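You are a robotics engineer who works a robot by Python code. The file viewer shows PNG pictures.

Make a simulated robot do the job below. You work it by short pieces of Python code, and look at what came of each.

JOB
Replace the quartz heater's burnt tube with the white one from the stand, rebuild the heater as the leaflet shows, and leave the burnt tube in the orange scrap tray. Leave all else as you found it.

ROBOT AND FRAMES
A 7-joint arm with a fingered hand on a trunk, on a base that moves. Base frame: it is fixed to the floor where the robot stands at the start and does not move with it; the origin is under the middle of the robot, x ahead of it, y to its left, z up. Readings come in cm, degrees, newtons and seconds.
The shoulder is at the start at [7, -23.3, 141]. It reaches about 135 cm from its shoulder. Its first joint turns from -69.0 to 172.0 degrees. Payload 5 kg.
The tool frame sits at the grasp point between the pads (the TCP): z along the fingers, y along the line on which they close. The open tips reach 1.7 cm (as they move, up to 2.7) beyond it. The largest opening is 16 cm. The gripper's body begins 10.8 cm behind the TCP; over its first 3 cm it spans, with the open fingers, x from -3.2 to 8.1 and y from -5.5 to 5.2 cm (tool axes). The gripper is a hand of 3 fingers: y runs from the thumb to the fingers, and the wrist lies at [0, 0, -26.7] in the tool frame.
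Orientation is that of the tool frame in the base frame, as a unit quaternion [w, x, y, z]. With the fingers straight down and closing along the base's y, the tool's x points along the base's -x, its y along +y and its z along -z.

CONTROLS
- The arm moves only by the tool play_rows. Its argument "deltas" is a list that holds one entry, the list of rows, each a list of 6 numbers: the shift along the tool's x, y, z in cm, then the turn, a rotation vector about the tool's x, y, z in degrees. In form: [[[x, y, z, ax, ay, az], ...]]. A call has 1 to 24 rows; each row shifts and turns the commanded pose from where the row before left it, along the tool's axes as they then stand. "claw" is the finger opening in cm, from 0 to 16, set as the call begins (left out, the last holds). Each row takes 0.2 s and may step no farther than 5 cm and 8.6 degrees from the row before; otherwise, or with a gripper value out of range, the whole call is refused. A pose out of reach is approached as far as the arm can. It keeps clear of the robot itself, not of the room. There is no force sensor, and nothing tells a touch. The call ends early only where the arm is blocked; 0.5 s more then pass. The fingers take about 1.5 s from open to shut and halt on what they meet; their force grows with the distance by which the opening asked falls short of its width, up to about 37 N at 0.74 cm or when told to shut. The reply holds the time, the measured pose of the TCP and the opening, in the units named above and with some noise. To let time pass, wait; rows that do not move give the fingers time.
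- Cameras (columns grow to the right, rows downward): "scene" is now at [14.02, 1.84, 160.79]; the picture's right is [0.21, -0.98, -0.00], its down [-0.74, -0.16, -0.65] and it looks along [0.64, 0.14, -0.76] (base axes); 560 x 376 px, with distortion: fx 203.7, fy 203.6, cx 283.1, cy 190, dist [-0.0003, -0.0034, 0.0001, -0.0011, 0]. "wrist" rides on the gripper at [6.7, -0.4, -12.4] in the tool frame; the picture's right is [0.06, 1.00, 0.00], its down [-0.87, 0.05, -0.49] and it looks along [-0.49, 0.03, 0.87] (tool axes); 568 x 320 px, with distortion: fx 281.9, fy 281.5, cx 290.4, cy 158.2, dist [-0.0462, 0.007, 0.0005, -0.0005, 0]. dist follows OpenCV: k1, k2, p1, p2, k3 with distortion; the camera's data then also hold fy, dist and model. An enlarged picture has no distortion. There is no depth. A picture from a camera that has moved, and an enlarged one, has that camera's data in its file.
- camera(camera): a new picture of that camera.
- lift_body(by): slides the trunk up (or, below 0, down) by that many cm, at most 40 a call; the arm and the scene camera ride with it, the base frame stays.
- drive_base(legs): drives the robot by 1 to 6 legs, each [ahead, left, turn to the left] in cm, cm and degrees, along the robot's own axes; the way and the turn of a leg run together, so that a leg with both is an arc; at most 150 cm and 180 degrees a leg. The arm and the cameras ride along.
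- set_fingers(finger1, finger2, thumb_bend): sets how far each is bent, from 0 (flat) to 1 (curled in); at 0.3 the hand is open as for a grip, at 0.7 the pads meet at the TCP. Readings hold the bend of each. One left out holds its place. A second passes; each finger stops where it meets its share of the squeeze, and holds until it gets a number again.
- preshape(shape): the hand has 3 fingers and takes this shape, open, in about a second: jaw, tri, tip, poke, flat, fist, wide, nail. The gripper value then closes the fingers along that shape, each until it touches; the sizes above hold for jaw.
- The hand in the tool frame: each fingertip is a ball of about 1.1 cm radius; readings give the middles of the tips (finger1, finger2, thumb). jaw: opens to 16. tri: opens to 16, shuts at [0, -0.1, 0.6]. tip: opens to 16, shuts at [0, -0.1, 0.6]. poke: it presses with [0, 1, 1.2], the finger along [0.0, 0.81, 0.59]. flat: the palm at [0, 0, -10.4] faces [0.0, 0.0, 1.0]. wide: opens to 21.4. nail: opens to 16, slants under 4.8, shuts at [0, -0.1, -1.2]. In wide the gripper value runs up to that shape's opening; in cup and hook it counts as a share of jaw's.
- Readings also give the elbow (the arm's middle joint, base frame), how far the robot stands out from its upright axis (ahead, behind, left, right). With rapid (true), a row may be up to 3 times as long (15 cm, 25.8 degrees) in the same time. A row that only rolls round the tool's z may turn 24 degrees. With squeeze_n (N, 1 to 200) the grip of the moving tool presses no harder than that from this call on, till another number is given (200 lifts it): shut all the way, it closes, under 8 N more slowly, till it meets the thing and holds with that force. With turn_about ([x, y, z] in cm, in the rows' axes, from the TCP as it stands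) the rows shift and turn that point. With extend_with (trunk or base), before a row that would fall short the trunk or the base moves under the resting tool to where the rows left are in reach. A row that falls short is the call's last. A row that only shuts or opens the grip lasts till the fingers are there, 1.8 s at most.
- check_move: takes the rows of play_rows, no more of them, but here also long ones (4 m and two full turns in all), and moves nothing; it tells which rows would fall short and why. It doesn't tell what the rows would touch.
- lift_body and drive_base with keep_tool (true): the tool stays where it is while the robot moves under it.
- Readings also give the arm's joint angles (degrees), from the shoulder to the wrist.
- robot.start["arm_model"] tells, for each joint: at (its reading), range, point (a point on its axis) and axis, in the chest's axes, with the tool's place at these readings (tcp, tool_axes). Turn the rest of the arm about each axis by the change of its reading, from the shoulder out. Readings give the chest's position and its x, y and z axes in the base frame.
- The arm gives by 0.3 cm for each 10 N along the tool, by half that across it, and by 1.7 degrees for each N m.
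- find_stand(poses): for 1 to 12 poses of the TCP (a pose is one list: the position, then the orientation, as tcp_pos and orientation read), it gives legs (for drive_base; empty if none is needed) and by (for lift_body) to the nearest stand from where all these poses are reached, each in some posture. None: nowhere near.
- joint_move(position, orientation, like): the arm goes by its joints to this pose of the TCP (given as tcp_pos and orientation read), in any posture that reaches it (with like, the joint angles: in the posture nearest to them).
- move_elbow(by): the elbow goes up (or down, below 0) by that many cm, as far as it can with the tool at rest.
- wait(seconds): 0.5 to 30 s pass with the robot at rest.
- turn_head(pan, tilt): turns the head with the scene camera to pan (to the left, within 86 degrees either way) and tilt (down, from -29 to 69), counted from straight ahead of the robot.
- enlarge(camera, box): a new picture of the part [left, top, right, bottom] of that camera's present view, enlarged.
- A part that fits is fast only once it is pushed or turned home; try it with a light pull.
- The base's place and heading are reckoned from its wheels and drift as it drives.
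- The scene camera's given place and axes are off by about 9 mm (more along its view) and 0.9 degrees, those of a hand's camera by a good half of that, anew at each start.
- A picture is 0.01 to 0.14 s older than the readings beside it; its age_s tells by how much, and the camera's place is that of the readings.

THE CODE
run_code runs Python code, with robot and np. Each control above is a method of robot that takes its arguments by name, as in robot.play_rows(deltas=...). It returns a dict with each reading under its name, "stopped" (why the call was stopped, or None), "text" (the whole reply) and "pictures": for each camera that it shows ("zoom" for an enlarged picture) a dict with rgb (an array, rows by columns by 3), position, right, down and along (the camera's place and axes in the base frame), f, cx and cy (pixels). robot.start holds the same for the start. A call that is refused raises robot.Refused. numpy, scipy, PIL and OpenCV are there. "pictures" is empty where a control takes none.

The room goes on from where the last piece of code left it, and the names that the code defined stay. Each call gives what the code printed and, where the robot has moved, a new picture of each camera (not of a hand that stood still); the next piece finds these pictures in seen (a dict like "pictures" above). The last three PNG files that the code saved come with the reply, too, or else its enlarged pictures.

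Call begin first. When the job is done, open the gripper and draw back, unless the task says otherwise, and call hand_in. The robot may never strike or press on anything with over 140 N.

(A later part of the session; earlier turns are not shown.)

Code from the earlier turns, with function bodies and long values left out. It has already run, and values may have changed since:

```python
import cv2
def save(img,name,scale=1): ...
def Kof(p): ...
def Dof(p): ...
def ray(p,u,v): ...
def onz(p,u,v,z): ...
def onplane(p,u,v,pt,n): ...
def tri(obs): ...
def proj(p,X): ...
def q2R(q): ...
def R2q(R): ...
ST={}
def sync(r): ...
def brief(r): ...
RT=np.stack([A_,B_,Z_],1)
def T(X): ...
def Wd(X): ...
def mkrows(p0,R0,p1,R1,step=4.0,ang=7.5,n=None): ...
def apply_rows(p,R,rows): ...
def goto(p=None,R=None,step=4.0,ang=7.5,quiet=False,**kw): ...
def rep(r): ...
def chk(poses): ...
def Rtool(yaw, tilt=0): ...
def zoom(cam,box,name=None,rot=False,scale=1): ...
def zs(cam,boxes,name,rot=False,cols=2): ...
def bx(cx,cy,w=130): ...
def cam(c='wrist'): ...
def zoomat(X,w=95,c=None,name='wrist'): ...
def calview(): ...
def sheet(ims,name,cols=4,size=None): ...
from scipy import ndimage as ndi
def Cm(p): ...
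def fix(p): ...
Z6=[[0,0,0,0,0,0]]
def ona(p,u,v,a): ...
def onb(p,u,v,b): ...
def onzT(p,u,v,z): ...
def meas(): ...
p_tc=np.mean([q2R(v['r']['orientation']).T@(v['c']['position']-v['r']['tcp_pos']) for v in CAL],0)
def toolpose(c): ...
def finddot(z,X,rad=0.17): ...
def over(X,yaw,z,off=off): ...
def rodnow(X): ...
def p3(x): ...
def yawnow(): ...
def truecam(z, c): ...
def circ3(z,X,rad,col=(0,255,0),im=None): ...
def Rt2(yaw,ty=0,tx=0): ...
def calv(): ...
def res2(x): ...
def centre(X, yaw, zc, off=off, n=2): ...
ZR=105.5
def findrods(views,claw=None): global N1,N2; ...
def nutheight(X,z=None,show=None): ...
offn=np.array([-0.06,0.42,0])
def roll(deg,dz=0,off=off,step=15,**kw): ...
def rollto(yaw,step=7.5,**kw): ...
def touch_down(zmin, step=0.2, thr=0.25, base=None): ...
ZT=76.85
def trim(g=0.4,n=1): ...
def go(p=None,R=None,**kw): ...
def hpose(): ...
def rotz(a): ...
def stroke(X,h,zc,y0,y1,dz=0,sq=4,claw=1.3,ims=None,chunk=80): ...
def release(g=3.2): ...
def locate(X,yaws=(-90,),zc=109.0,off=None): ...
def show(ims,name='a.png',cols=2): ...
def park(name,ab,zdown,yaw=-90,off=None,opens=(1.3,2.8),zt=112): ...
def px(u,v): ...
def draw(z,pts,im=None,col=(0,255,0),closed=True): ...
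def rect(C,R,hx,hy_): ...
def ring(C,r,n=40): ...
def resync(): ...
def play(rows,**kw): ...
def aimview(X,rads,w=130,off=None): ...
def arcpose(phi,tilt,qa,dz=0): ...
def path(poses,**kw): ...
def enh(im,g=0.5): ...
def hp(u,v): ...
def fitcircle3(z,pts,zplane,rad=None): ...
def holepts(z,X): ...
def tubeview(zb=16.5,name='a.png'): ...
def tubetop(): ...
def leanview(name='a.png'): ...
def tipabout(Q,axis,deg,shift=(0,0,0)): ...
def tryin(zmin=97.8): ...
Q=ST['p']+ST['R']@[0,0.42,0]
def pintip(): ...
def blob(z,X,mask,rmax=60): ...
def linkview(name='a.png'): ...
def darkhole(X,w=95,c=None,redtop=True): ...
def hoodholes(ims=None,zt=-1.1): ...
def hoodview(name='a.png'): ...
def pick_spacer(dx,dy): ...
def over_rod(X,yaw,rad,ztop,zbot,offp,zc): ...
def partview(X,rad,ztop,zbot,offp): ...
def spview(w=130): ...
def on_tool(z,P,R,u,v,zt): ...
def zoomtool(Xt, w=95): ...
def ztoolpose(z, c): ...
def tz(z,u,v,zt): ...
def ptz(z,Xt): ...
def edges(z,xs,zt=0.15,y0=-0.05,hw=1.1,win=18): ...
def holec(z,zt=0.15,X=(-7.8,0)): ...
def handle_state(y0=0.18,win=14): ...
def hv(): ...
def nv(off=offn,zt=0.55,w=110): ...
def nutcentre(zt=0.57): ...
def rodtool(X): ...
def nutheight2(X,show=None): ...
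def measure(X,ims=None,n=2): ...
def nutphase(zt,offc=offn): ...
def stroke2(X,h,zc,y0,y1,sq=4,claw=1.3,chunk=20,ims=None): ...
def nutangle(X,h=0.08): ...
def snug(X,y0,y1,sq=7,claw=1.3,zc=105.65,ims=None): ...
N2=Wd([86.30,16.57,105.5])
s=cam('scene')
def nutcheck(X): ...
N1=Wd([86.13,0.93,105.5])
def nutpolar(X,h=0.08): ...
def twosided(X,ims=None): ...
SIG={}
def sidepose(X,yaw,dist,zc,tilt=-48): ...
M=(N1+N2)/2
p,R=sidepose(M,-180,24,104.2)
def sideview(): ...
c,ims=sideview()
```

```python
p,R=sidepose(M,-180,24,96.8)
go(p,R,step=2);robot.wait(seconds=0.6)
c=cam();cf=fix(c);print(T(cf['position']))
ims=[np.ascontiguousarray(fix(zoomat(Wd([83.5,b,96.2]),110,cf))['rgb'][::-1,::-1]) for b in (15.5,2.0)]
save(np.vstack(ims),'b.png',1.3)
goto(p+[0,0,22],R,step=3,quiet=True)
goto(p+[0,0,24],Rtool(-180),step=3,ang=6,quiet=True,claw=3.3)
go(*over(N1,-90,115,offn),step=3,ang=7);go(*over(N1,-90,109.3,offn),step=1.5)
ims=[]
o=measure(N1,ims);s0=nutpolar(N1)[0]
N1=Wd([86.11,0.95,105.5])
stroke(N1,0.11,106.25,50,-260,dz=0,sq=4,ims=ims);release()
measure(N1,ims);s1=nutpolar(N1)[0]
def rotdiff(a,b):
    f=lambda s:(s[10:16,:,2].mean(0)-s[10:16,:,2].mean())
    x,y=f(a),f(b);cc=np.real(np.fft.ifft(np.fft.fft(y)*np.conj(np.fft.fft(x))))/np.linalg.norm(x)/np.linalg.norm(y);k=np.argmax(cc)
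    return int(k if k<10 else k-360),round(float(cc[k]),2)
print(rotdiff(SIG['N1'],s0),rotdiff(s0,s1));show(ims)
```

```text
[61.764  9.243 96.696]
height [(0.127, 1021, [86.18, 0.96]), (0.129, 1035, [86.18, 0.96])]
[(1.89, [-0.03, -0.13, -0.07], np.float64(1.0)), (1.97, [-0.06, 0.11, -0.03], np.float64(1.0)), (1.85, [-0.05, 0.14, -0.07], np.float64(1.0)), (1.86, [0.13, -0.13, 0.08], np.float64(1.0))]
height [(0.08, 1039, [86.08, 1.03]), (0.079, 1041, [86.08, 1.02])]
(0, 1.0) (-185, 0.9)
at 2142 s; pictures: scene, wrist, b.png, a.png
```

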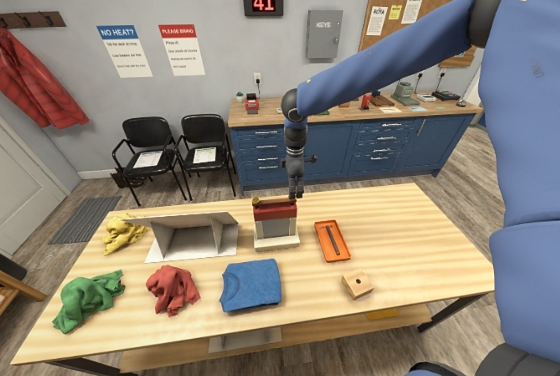

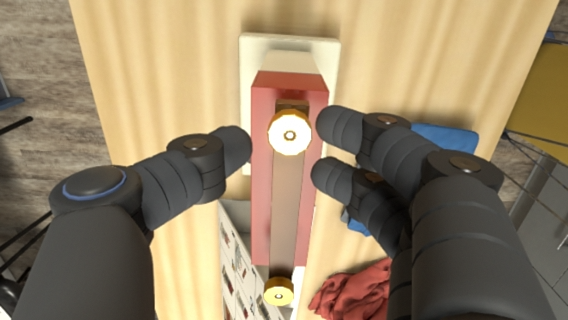

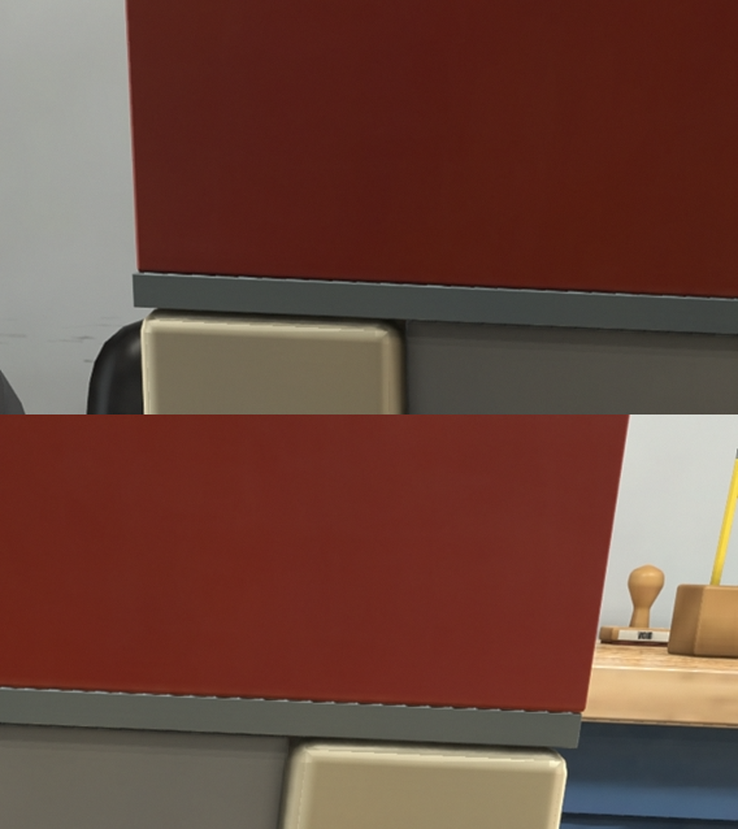

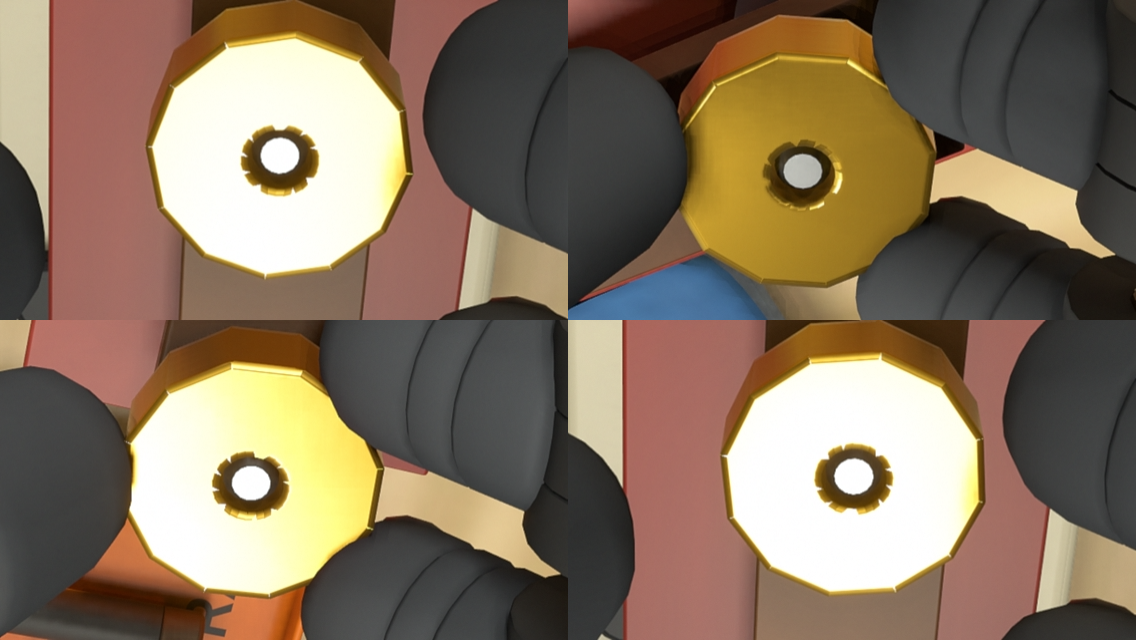

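```python
def snug(X,y0,y1,sq=7,claw=1.3,zc=105.65,ims=None,o=np.array([0.03,0.42,0])):
    Xn=X+[0,0,0.08]
    goto(*over(X,y0,108.3,o),step=1,ang=7,quiet=True);trim(0.35)
    goto(*over(X,y0,106.6,o),step=0.6,quiet=True);r=goto(*over(X,y0,zc,o),step=0.25,quiet=True)
    e=T(np.array(r['tcp_pos'])-ST['p'])
    if e[2]>0.3 or nutcheck(Xn)<0.7: raise RuntimeError('not down %s'%e)
    # centre on the rod tip as the hand camera sees it
    c=cam();z=zoomat(X,95,fix(c));P,R=toolpose(z);zf=fix(z);g=zf['rgb'].astype(int)
    mb=cv2.morphologyEx((g[...,2]>170).astype(np.uint8),cv2.MORPH_OPEN,np.ones((9,9),np.uint8));lab,n=ndi.label(mb);u,v=proj(zf,X)[0];q=None
    for i in range(1,n+1):
        a=(lab==i).sum();cy,cx=ndi.center_of_mass(lab==i)
        if 600<a<3000 and np.hypot(cx-u,cy-v)<45: q=R.T@(onz(zf,cx,cy,ZR)-P)
    if q is not None and np.abs(q[:2]-o[:2]).max()<0.3: goto(ST['p']+ST['R']@np.r_[(q[:2]-o[:2])*0.8,0],quiet=True)
    r=play(Z6*6,claw=claw,squeeze_n=sq);t=np.array(r['fingertips']);print('rod',q,'grip',r['finger_gap'],t[:,1])
    if min(t[0,1],t[1,1])<1.2 or t[2,1]>-1.5: release();goto(ST['p']+[0,0,2.9],step=0.6,quiet=True);raise RuntimeError('odd grip')
    if ims is not None: ims.append(zoomat(Xn,110)['rgb'])
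    r=roll(y1-y0,off=o,step=6);print('   end',r['finger_gap'],np.array(r['fingertips'])[:,1],np.round(T(np.array(r['tcp_pos'])-ST['p']),2))
    if ims is not None: ims.append(zoomat(Xn,110)['rgb'])
    release(3.3);goto(ST['p']+[0,0,2.9],step=0.6,quiet=True)
ims=[];sp=s1
N1=Wd([86.11,0.98,105.5])
for k in range(4):
    snug(N1,-75,-97,sq=7,ims=ims)
    measure(N1,None,n=1);sn=nutpolar(N1)[0];d=rotdiff(sp,sn);print('   turned',d,'total',rotdiff(s1,sn));sp=sn
sheet([cv2.resize(i,(284,160)) for i in ims],'a.png',4)
```

```text
rod [-0.072  0.431  0.231] grip 1.71 [ 2.03  1.54 -1.88]
   end 1.69 [ 1.84  1.59 -1.71] [-0.06  0.01  0.34]
height [(0.077, 1042, [86.04, 1.13])]
   turned (-28, 0.98) total (-28, 0.98)
rod [-0.081  0.36   0.156] grip 1.74 [ 1.78  1.66 -1.67]
   end 1.78 [ 2.12  1.55 -1.67] [-0.02  0.08  0.28]
height [(0.069, 1018, [86.1, 1.18])]
   turned (-4, 0.94) total (-32, 0.92)
rod [ 0.018  0.432 -0.004] grip 1.76 [ 1.5   1.96 -1.66]
   end 1.69 [ 1.48  1.99 -1.83] [-0.22 -0.08  0.3 ]
height [(0.071, 1047, [85.94, 1.11])]
   turned (-344, 0.94) total (-16, 0.99)
rod [-0.139  0.43   0.159] grip 1.83 [ 2.22  1.64 -1.76]
   end 1.71 [ 1.71  1.63 -1.73] [ 0.07 -0.22  0.29]
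height [(0.068, 1033, [86.01, 1.21])]
   turned (-9, 0.98) total (-25, 0.98)
at 2194 s; pictures: scene, wrist, a.png
```

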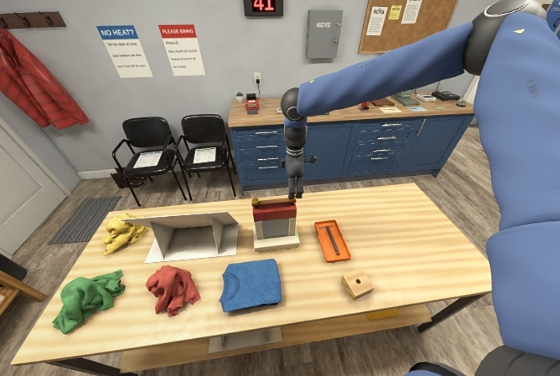

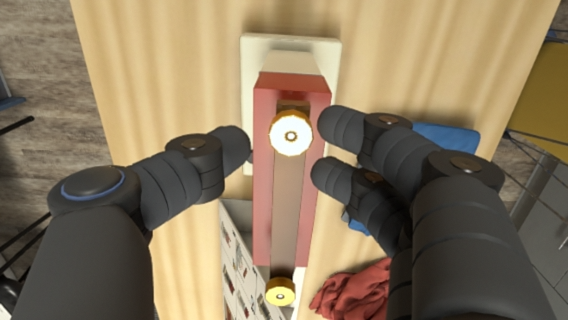

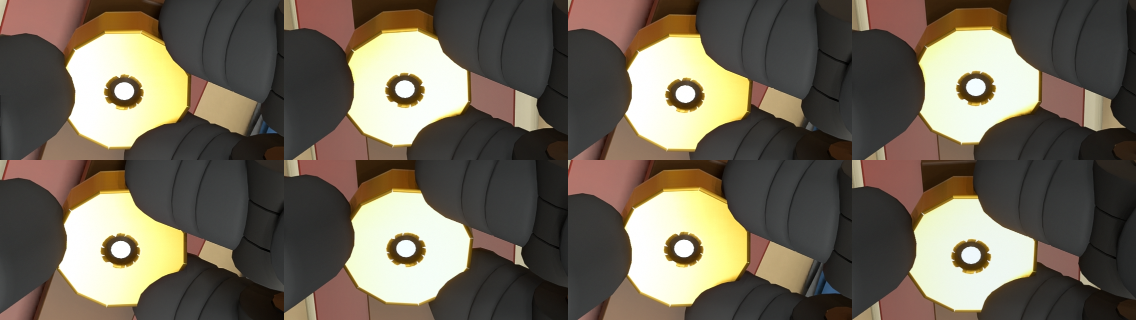

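```python
ims=[]
N1=Wd([86.03,1.16,105.5])
for k in range(2):
    stroke(N1,0.07,106.2,-20,-150,dz=0,sq=6,claw=1.4,ims=ims,chunk=65);release()
    measure(N1,None,n=1);sn=nutpolar(N1)[0];d=rotdiff(sp,sn);print('   turned',d,'total',rotdiff(s1,sn));sp=sn
show(ims)
```

```text
[(1.89, [-0.02, -0.11, 0.04], np.float64(1.0)), (1.95, [-0.09, -0.01, -0.01], np.float64(1.0))]
height [(0.075, 1048, [86.03, 1.21])]
   turned (-1, 0.98) total (-25, 0.98)
[(2.05, [-0.13, -0.08, -0.02], np.float64(1.0)), (1.91, [-0.11, 0.03, -0.07], np.float64(1.0))]
height [(0.075, 1029, [86.08, 1.05])]
   turned (-1, 0.99) total (-26, 0.98)
at 2224 s; pictures: scene, wrist, a.png
```

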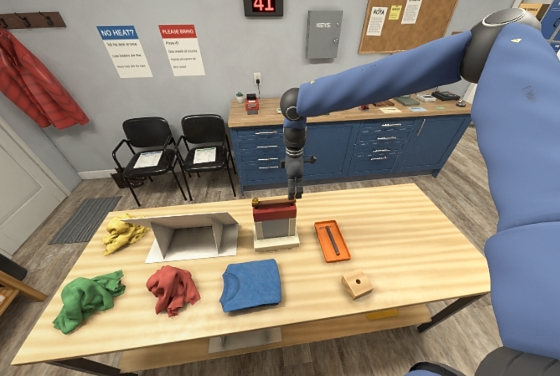

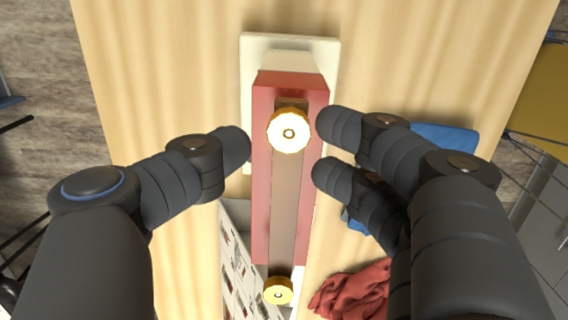

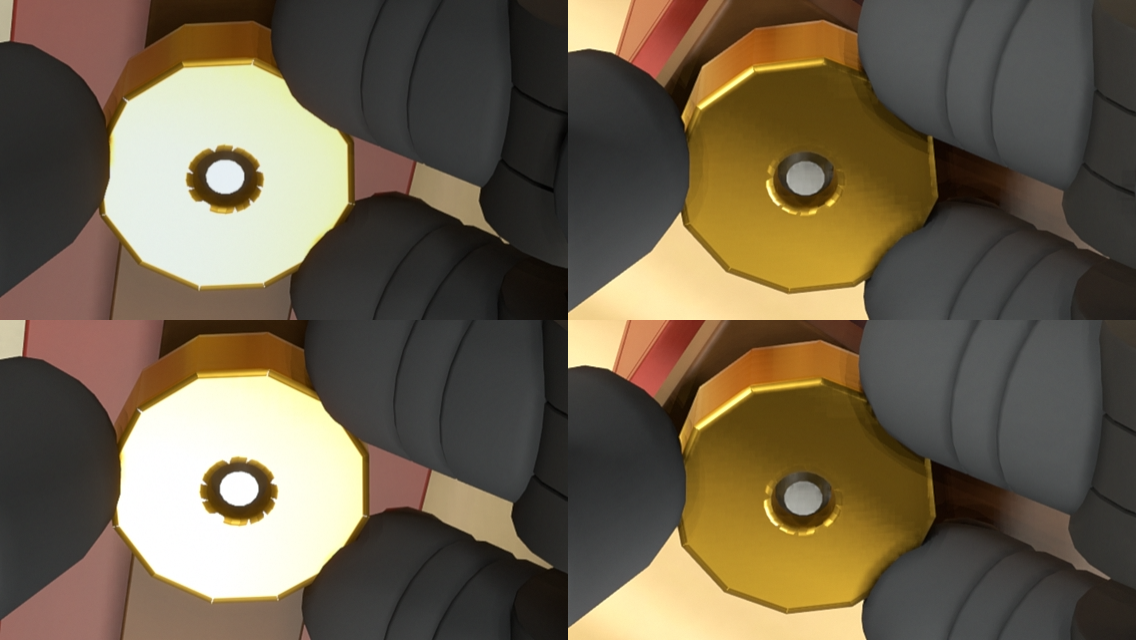

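```python
ims=[]
twosided(N1)
goto(ST['p']+[0,0,0.8],quiet=True);N2=Wd([86.33,16.70,105.5]);go(*over(N2,-90,109.4,offn),step=2.5)
o=measure(N2,None,n=2);N2=Wd([(86.33+o[0][2][0])/2,(16.7+o[0][2][1])/2,105.5]);sa=nutpolar(N2)[0];print('since last',rotdiff(SIG['N2'],sa))
stroke(N2,0.06,106.2,-20,-150,dz=0,sq=6,claw=1.4,ims=ims,chunk=65);release()
measure(N2,None,n=1);sb=nutpolar(N2)[0];print('turned',rotdiff(sa,sb))
goto(ST['p']+[0,0,7],quiet=True)
M=(N1+N2)/2
p,R=sidepose(M,-180,24,104.2)
goto(p+[0,0,17],Rtool(-180),step=3,ang=7,quiet=True,claw=15)
goto(p+[0,0,15],R,step=3,ang=6,quiet=True)
go(p,R,step=2);robot.wait(seconds=0.6)
c,ims=sideview();save(np.vstack(ims),'a.png',1.8)
```

```text
-90 [(0.075, 1052, [86.16, 1.15]), (0.077, 1063, [86.16, 1.15])]
-262 [(0.049, 1056, [86.18, 1.22]), (0.05, 1055, [86.18, 1.22])]
mean 0.06275
height [(0.053, 1017, [86.18, 16.7]), (0.057, 1040, [86.18, 16.7])]
since last (1, 0.99)
[(1.98, [-0.09, -0.16, 0.05], np.float64(1.0)), (1.69, [-0.25, 0.02, 0.14], np.float64(1.0))]
height [(0.054, 1013, [86.2, 16.74])]
turned (0, 0.99)
cam [ 61.673   9.336 104.186]
at 2262 s; pictures: scene, wrist, a.png
```

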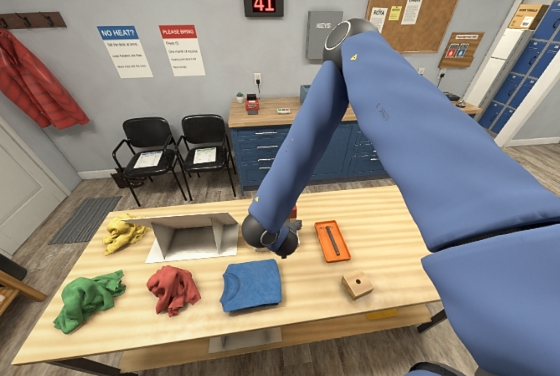

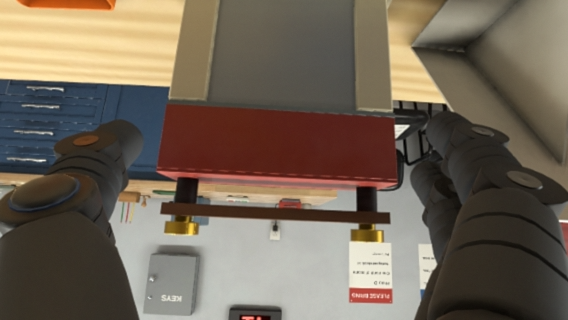

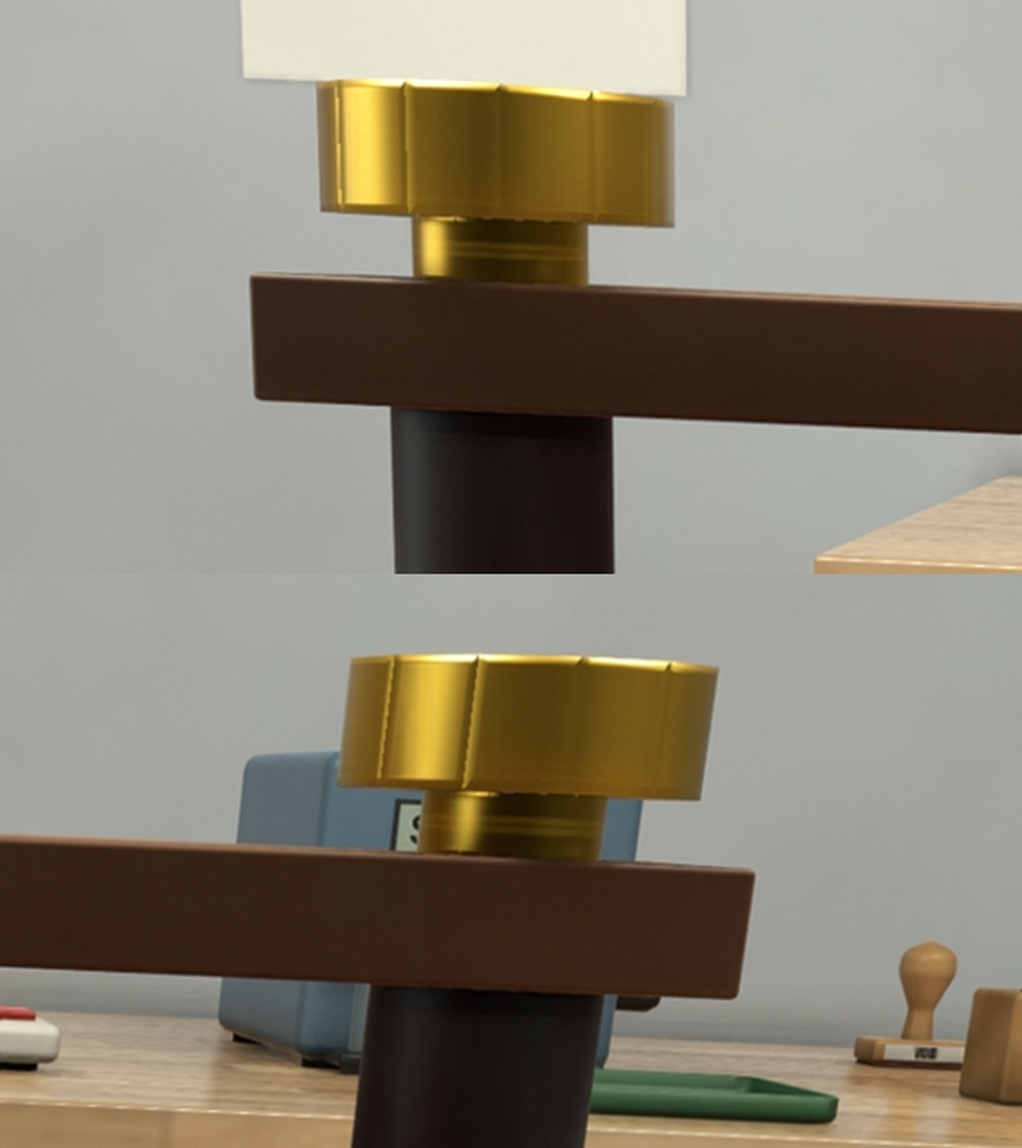

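```python
goto(ST['p']+[0,0,17],step=3,quiet=True)
goto(ST['p']+[0,0,2],Rtool(-180),step=3,ang=6,quiet=True)
pA=Wd([86,0,120]);pB=Wd([101,8.8,118]);RB=Rtool(0,-20);pC=Wd([102,8.8,100])
chk([(pA,Rtool(-90)),(pB,Rtool(0)),(pB,RB),(pC,RB)])
```

```text
8 every row is in reach
fingertips at the last pose, as now bent (base frame): [[100.6, 23.0, 98.9], [97.8, 22.4, 99.9], [95.4, 39.5, 99.6]]
at 2266 s; pictures: scene, wrist
```

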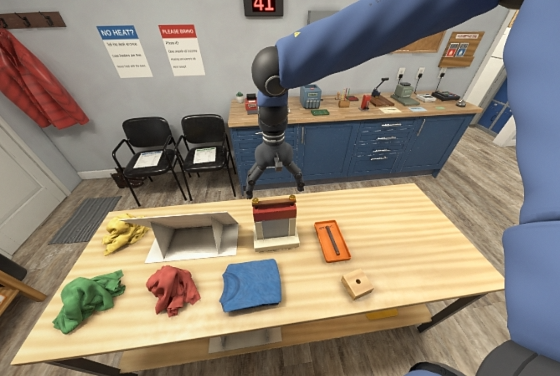

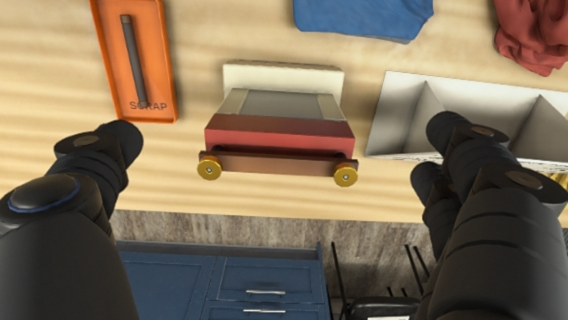

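```python
goto(pA,Rtool(-90),step=3,ang=7,quiet=True);goto(pB,Rtool(0),step=3,ang=7,quiet=True);r=goto(pB,RB,ang=6)
print(T(r['elbow']))
r=goto(Wd([102,8.8,101]),RB,step=2.5);robot.wait(seconds=0.6)
c=cam();z=zoomat(Wd([88,8.8,90]),260,fix(c))
save(np.ascontiguousarray(z['rgb'][::-1,::-1]),'a.png',1.7)
```

```text
t 2273.7 tcpT [100.975   8.997 118.07 ] errT [-0.025  0.197  0.07 ] errR [ 0.154  0.139 -0.071] gap 15.02 j [114.1, -1.5, -144.8, 55.6, -75.3, 65.6, -136.9] elbT [ 70.14   -4.439 163.13 ]
[ 70.14   -4.439 163.13 ]
t 2276.3 tcpT [102.207   8.913 100.96 ] errT [ 0.207  0.113 -0.04 ] errR [ 0.221 -0.096 -0.199] gap 15.02 j [101.8, -1.4, -143.8, 50.7, -67.0, 57.8, -131.3] elbT [ 73.06   -4.403 151.28 ]
at 2277 s; pictures: scene, wrist, a.png
```

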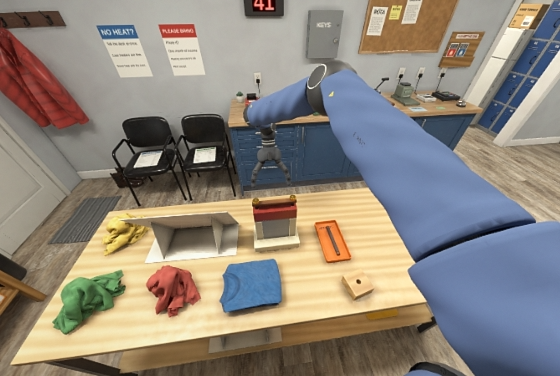

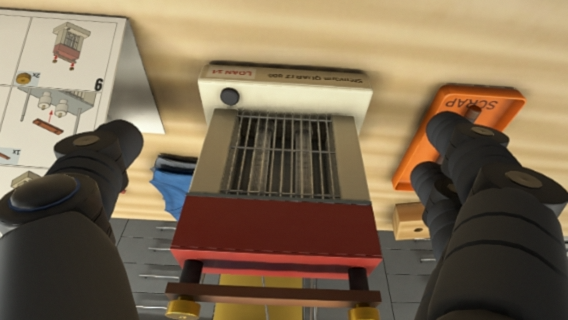

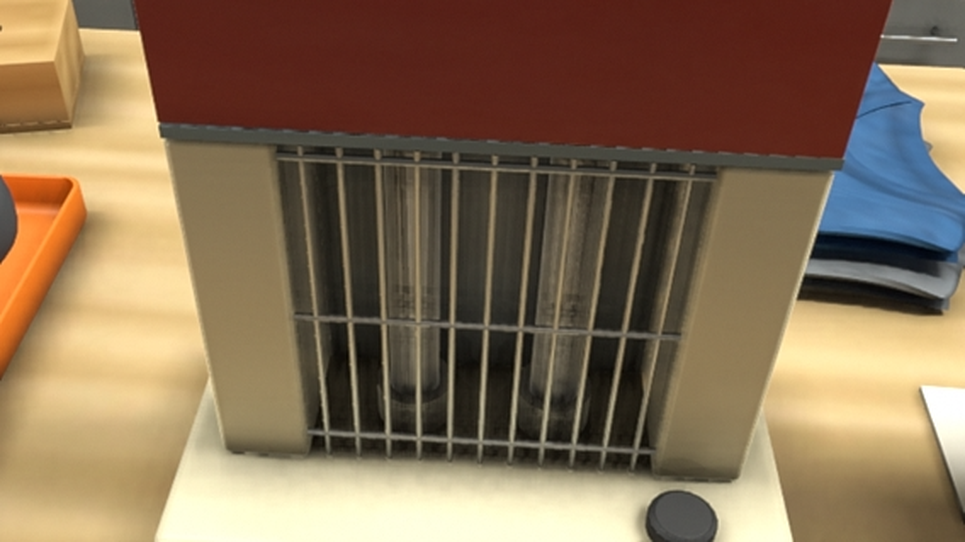

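```python
goto(pB+[0,0,2],RB,step=3,quiet=True);goto(pB+[0,0,3],Rtool(0),ang=6,quiet=True)
goto(Wd([84,-15,122]),Rtool(-90),step=3,ang=7,quiet=True);r=goto(Wd([68,-42,120]),Rtool(-90),step=3,claw=16)
robot.wait(seconds=2)
s=cam('scene');s0=robot.start['pictures']['scene']
# warp the start picture onto the table plane as seen now
aa,bb=np.meshgrid(np.linspace(108,45,380),np.linspace(105,-55,960),indexing='ij')
Q=np.array([Wd([a,b,ZT+1]) for a,b in zip(aa.ravel(),bb.ravel())])
def top(c):
    uv=proj(c,Q).reshape(380,960,2).astype(np.float32);return cv2.remap(c['rgb'],uv[...,0],uv[...,1],cv2.INTER_CUBIC)
save(np.vstack([top(s0),top(s)]),'a.png')
z=zoomat(Wd([78,-12,80]),150,s,'scene');save(z['rgb'],'b.png',1.6)
```

```text
STOPPED/SHORT 1.9831760400055276 0.18413197933691713 time: 2287.6
tcp_pos: [76.23, -24.1, 120.28]
orientation: [0.001, 0.781, -0.625, -0.001]
finger_gap: 16.0
shape: jaw
bend: [0.3, 0.3, 0.3]
fingertips: [[1.43, 9.09, 0.57], [-1.51, 8.97, 0.58], [0.01, -9.14, 0.5]]
joint angles: [150.2, 69.6, -146.3, 116.9, -83.9, 16.3, -51.1]
elbow: [43.57, -51.8, 159.87]
out of reach, approached as far as the arm can: row 11 (row 11: joint 3, 5 at its end (1 is at
Traceback (most recent call last):
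  File "code176", line 2, in <module>
    goto(Wd([84,-15,122]),Rtool(-90),step=3,ang=7,quiet=True);r=goto(Wd([68,-42,120]),Rtool(-90),step=3,claw=16)
                                                                ~~~~^^^^^^^^^^^^^^^^^^^^^^^^^^^^^^^^^^^^^^^^^^^^
  File "code7", line 25, in goto
    r=play(mkrows(ST['p'],ST['R'],p,R,step,ang),**kw)
  File "code84", line 14, in play
    print('STOPPED/SHORT',ep,er,r['text'][:400]);resync();raise RuntimeError('stopped')
                                                          ^^^^^^^^^^^^^^^^^^^^^^^^^^^^^
RuntimeError: stopped
at 2288 s; pictures: scene, wrist
```

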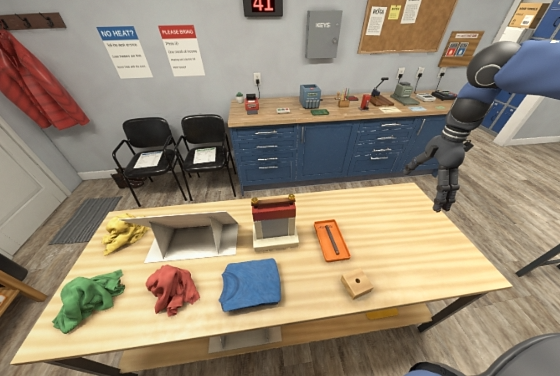

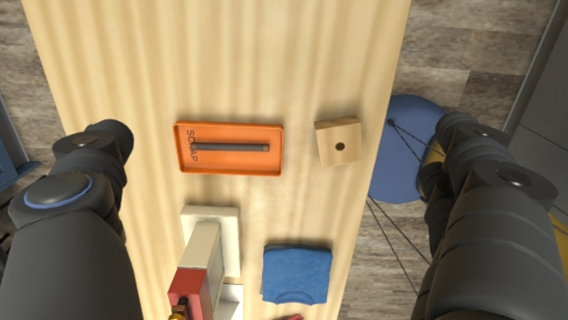

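```python
robot.wait(seconds=2)
s=cam('scene');s0=robot.start['pictures']['scene']
aa,bb=np.meshgrid(np.linspace(108,45,380),np.linspace(105,-55,960),indexing='ij')
o=Wd([0,0,ZT+1]);ea=Wd([1,0,ZT+1])-o;eb=Wd([0,1,ZT+1])-o
Q=o+aa.reshape(-1,1)*ea+bb.reshape(-1,1)*eb
def top(c):
    uv=proj(c,Q).reshape(380,960,2).astype(np.float32);return cv2.remap(c['rgb'],uv[...,0],uv[...,1],cv2.INTER_CUBIC)
save(np.vstack([top(s0),top(s)]),'a.png')
z=zoomat(Wd([78,-8,84]),170,s,'scene');save(z['rgb'],'b.png',1.6)
```

```text
at 2290 s; pictures: scene, wrist, a.png, b.png
```

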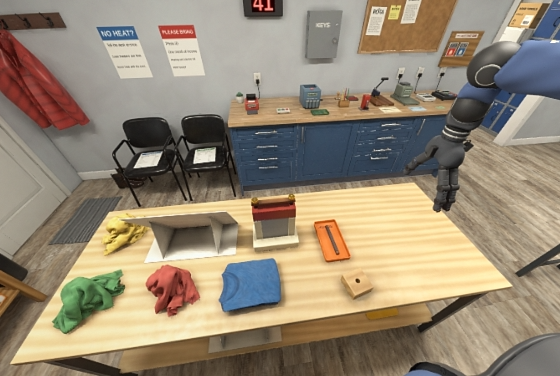

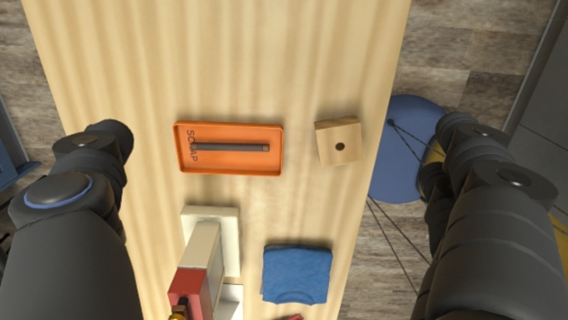

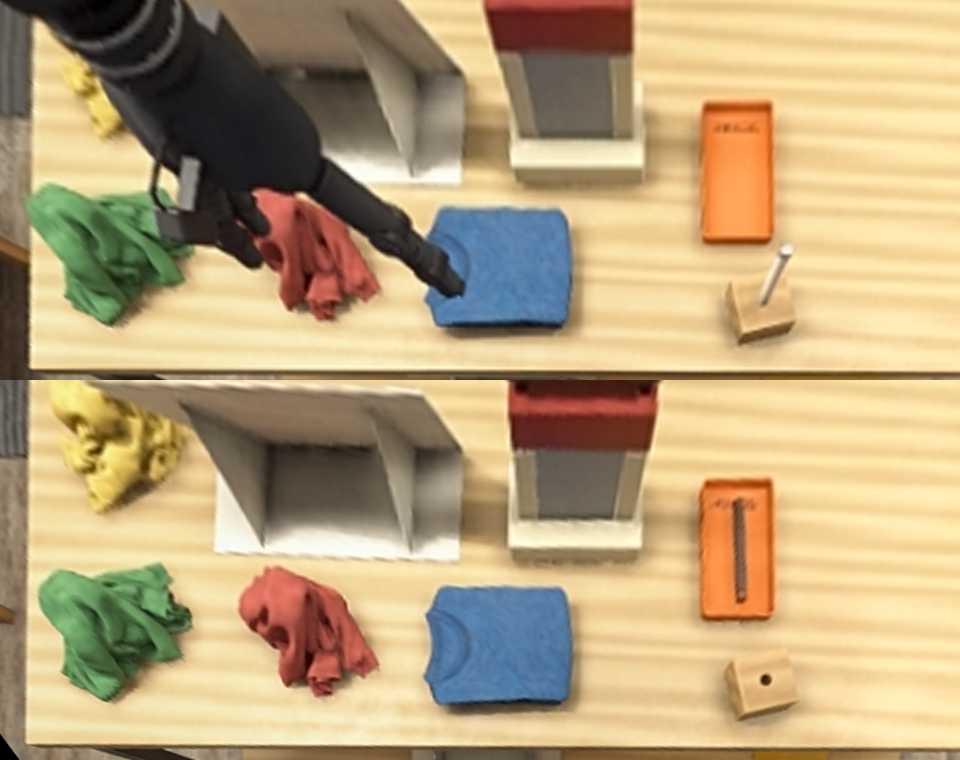

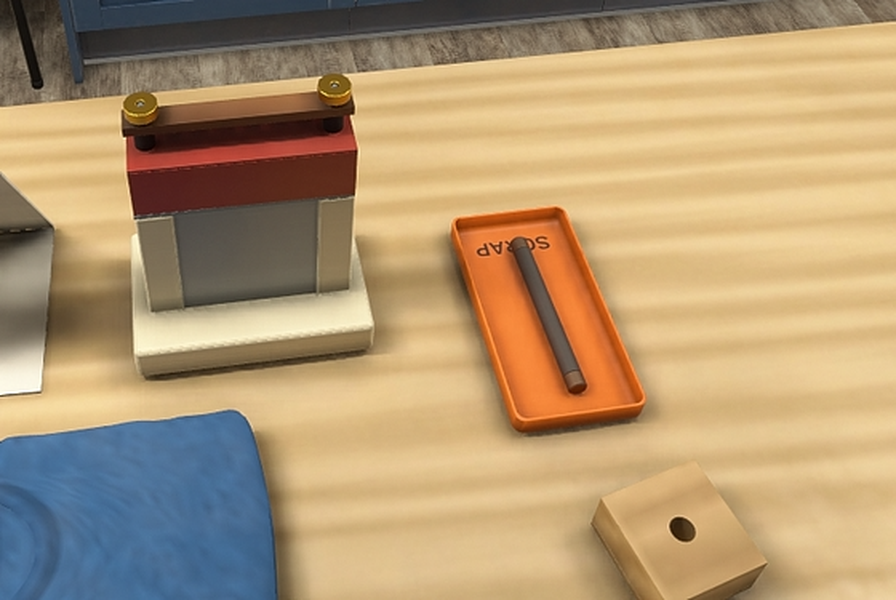

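Request:
hand_in()

```text
Handed in.
```

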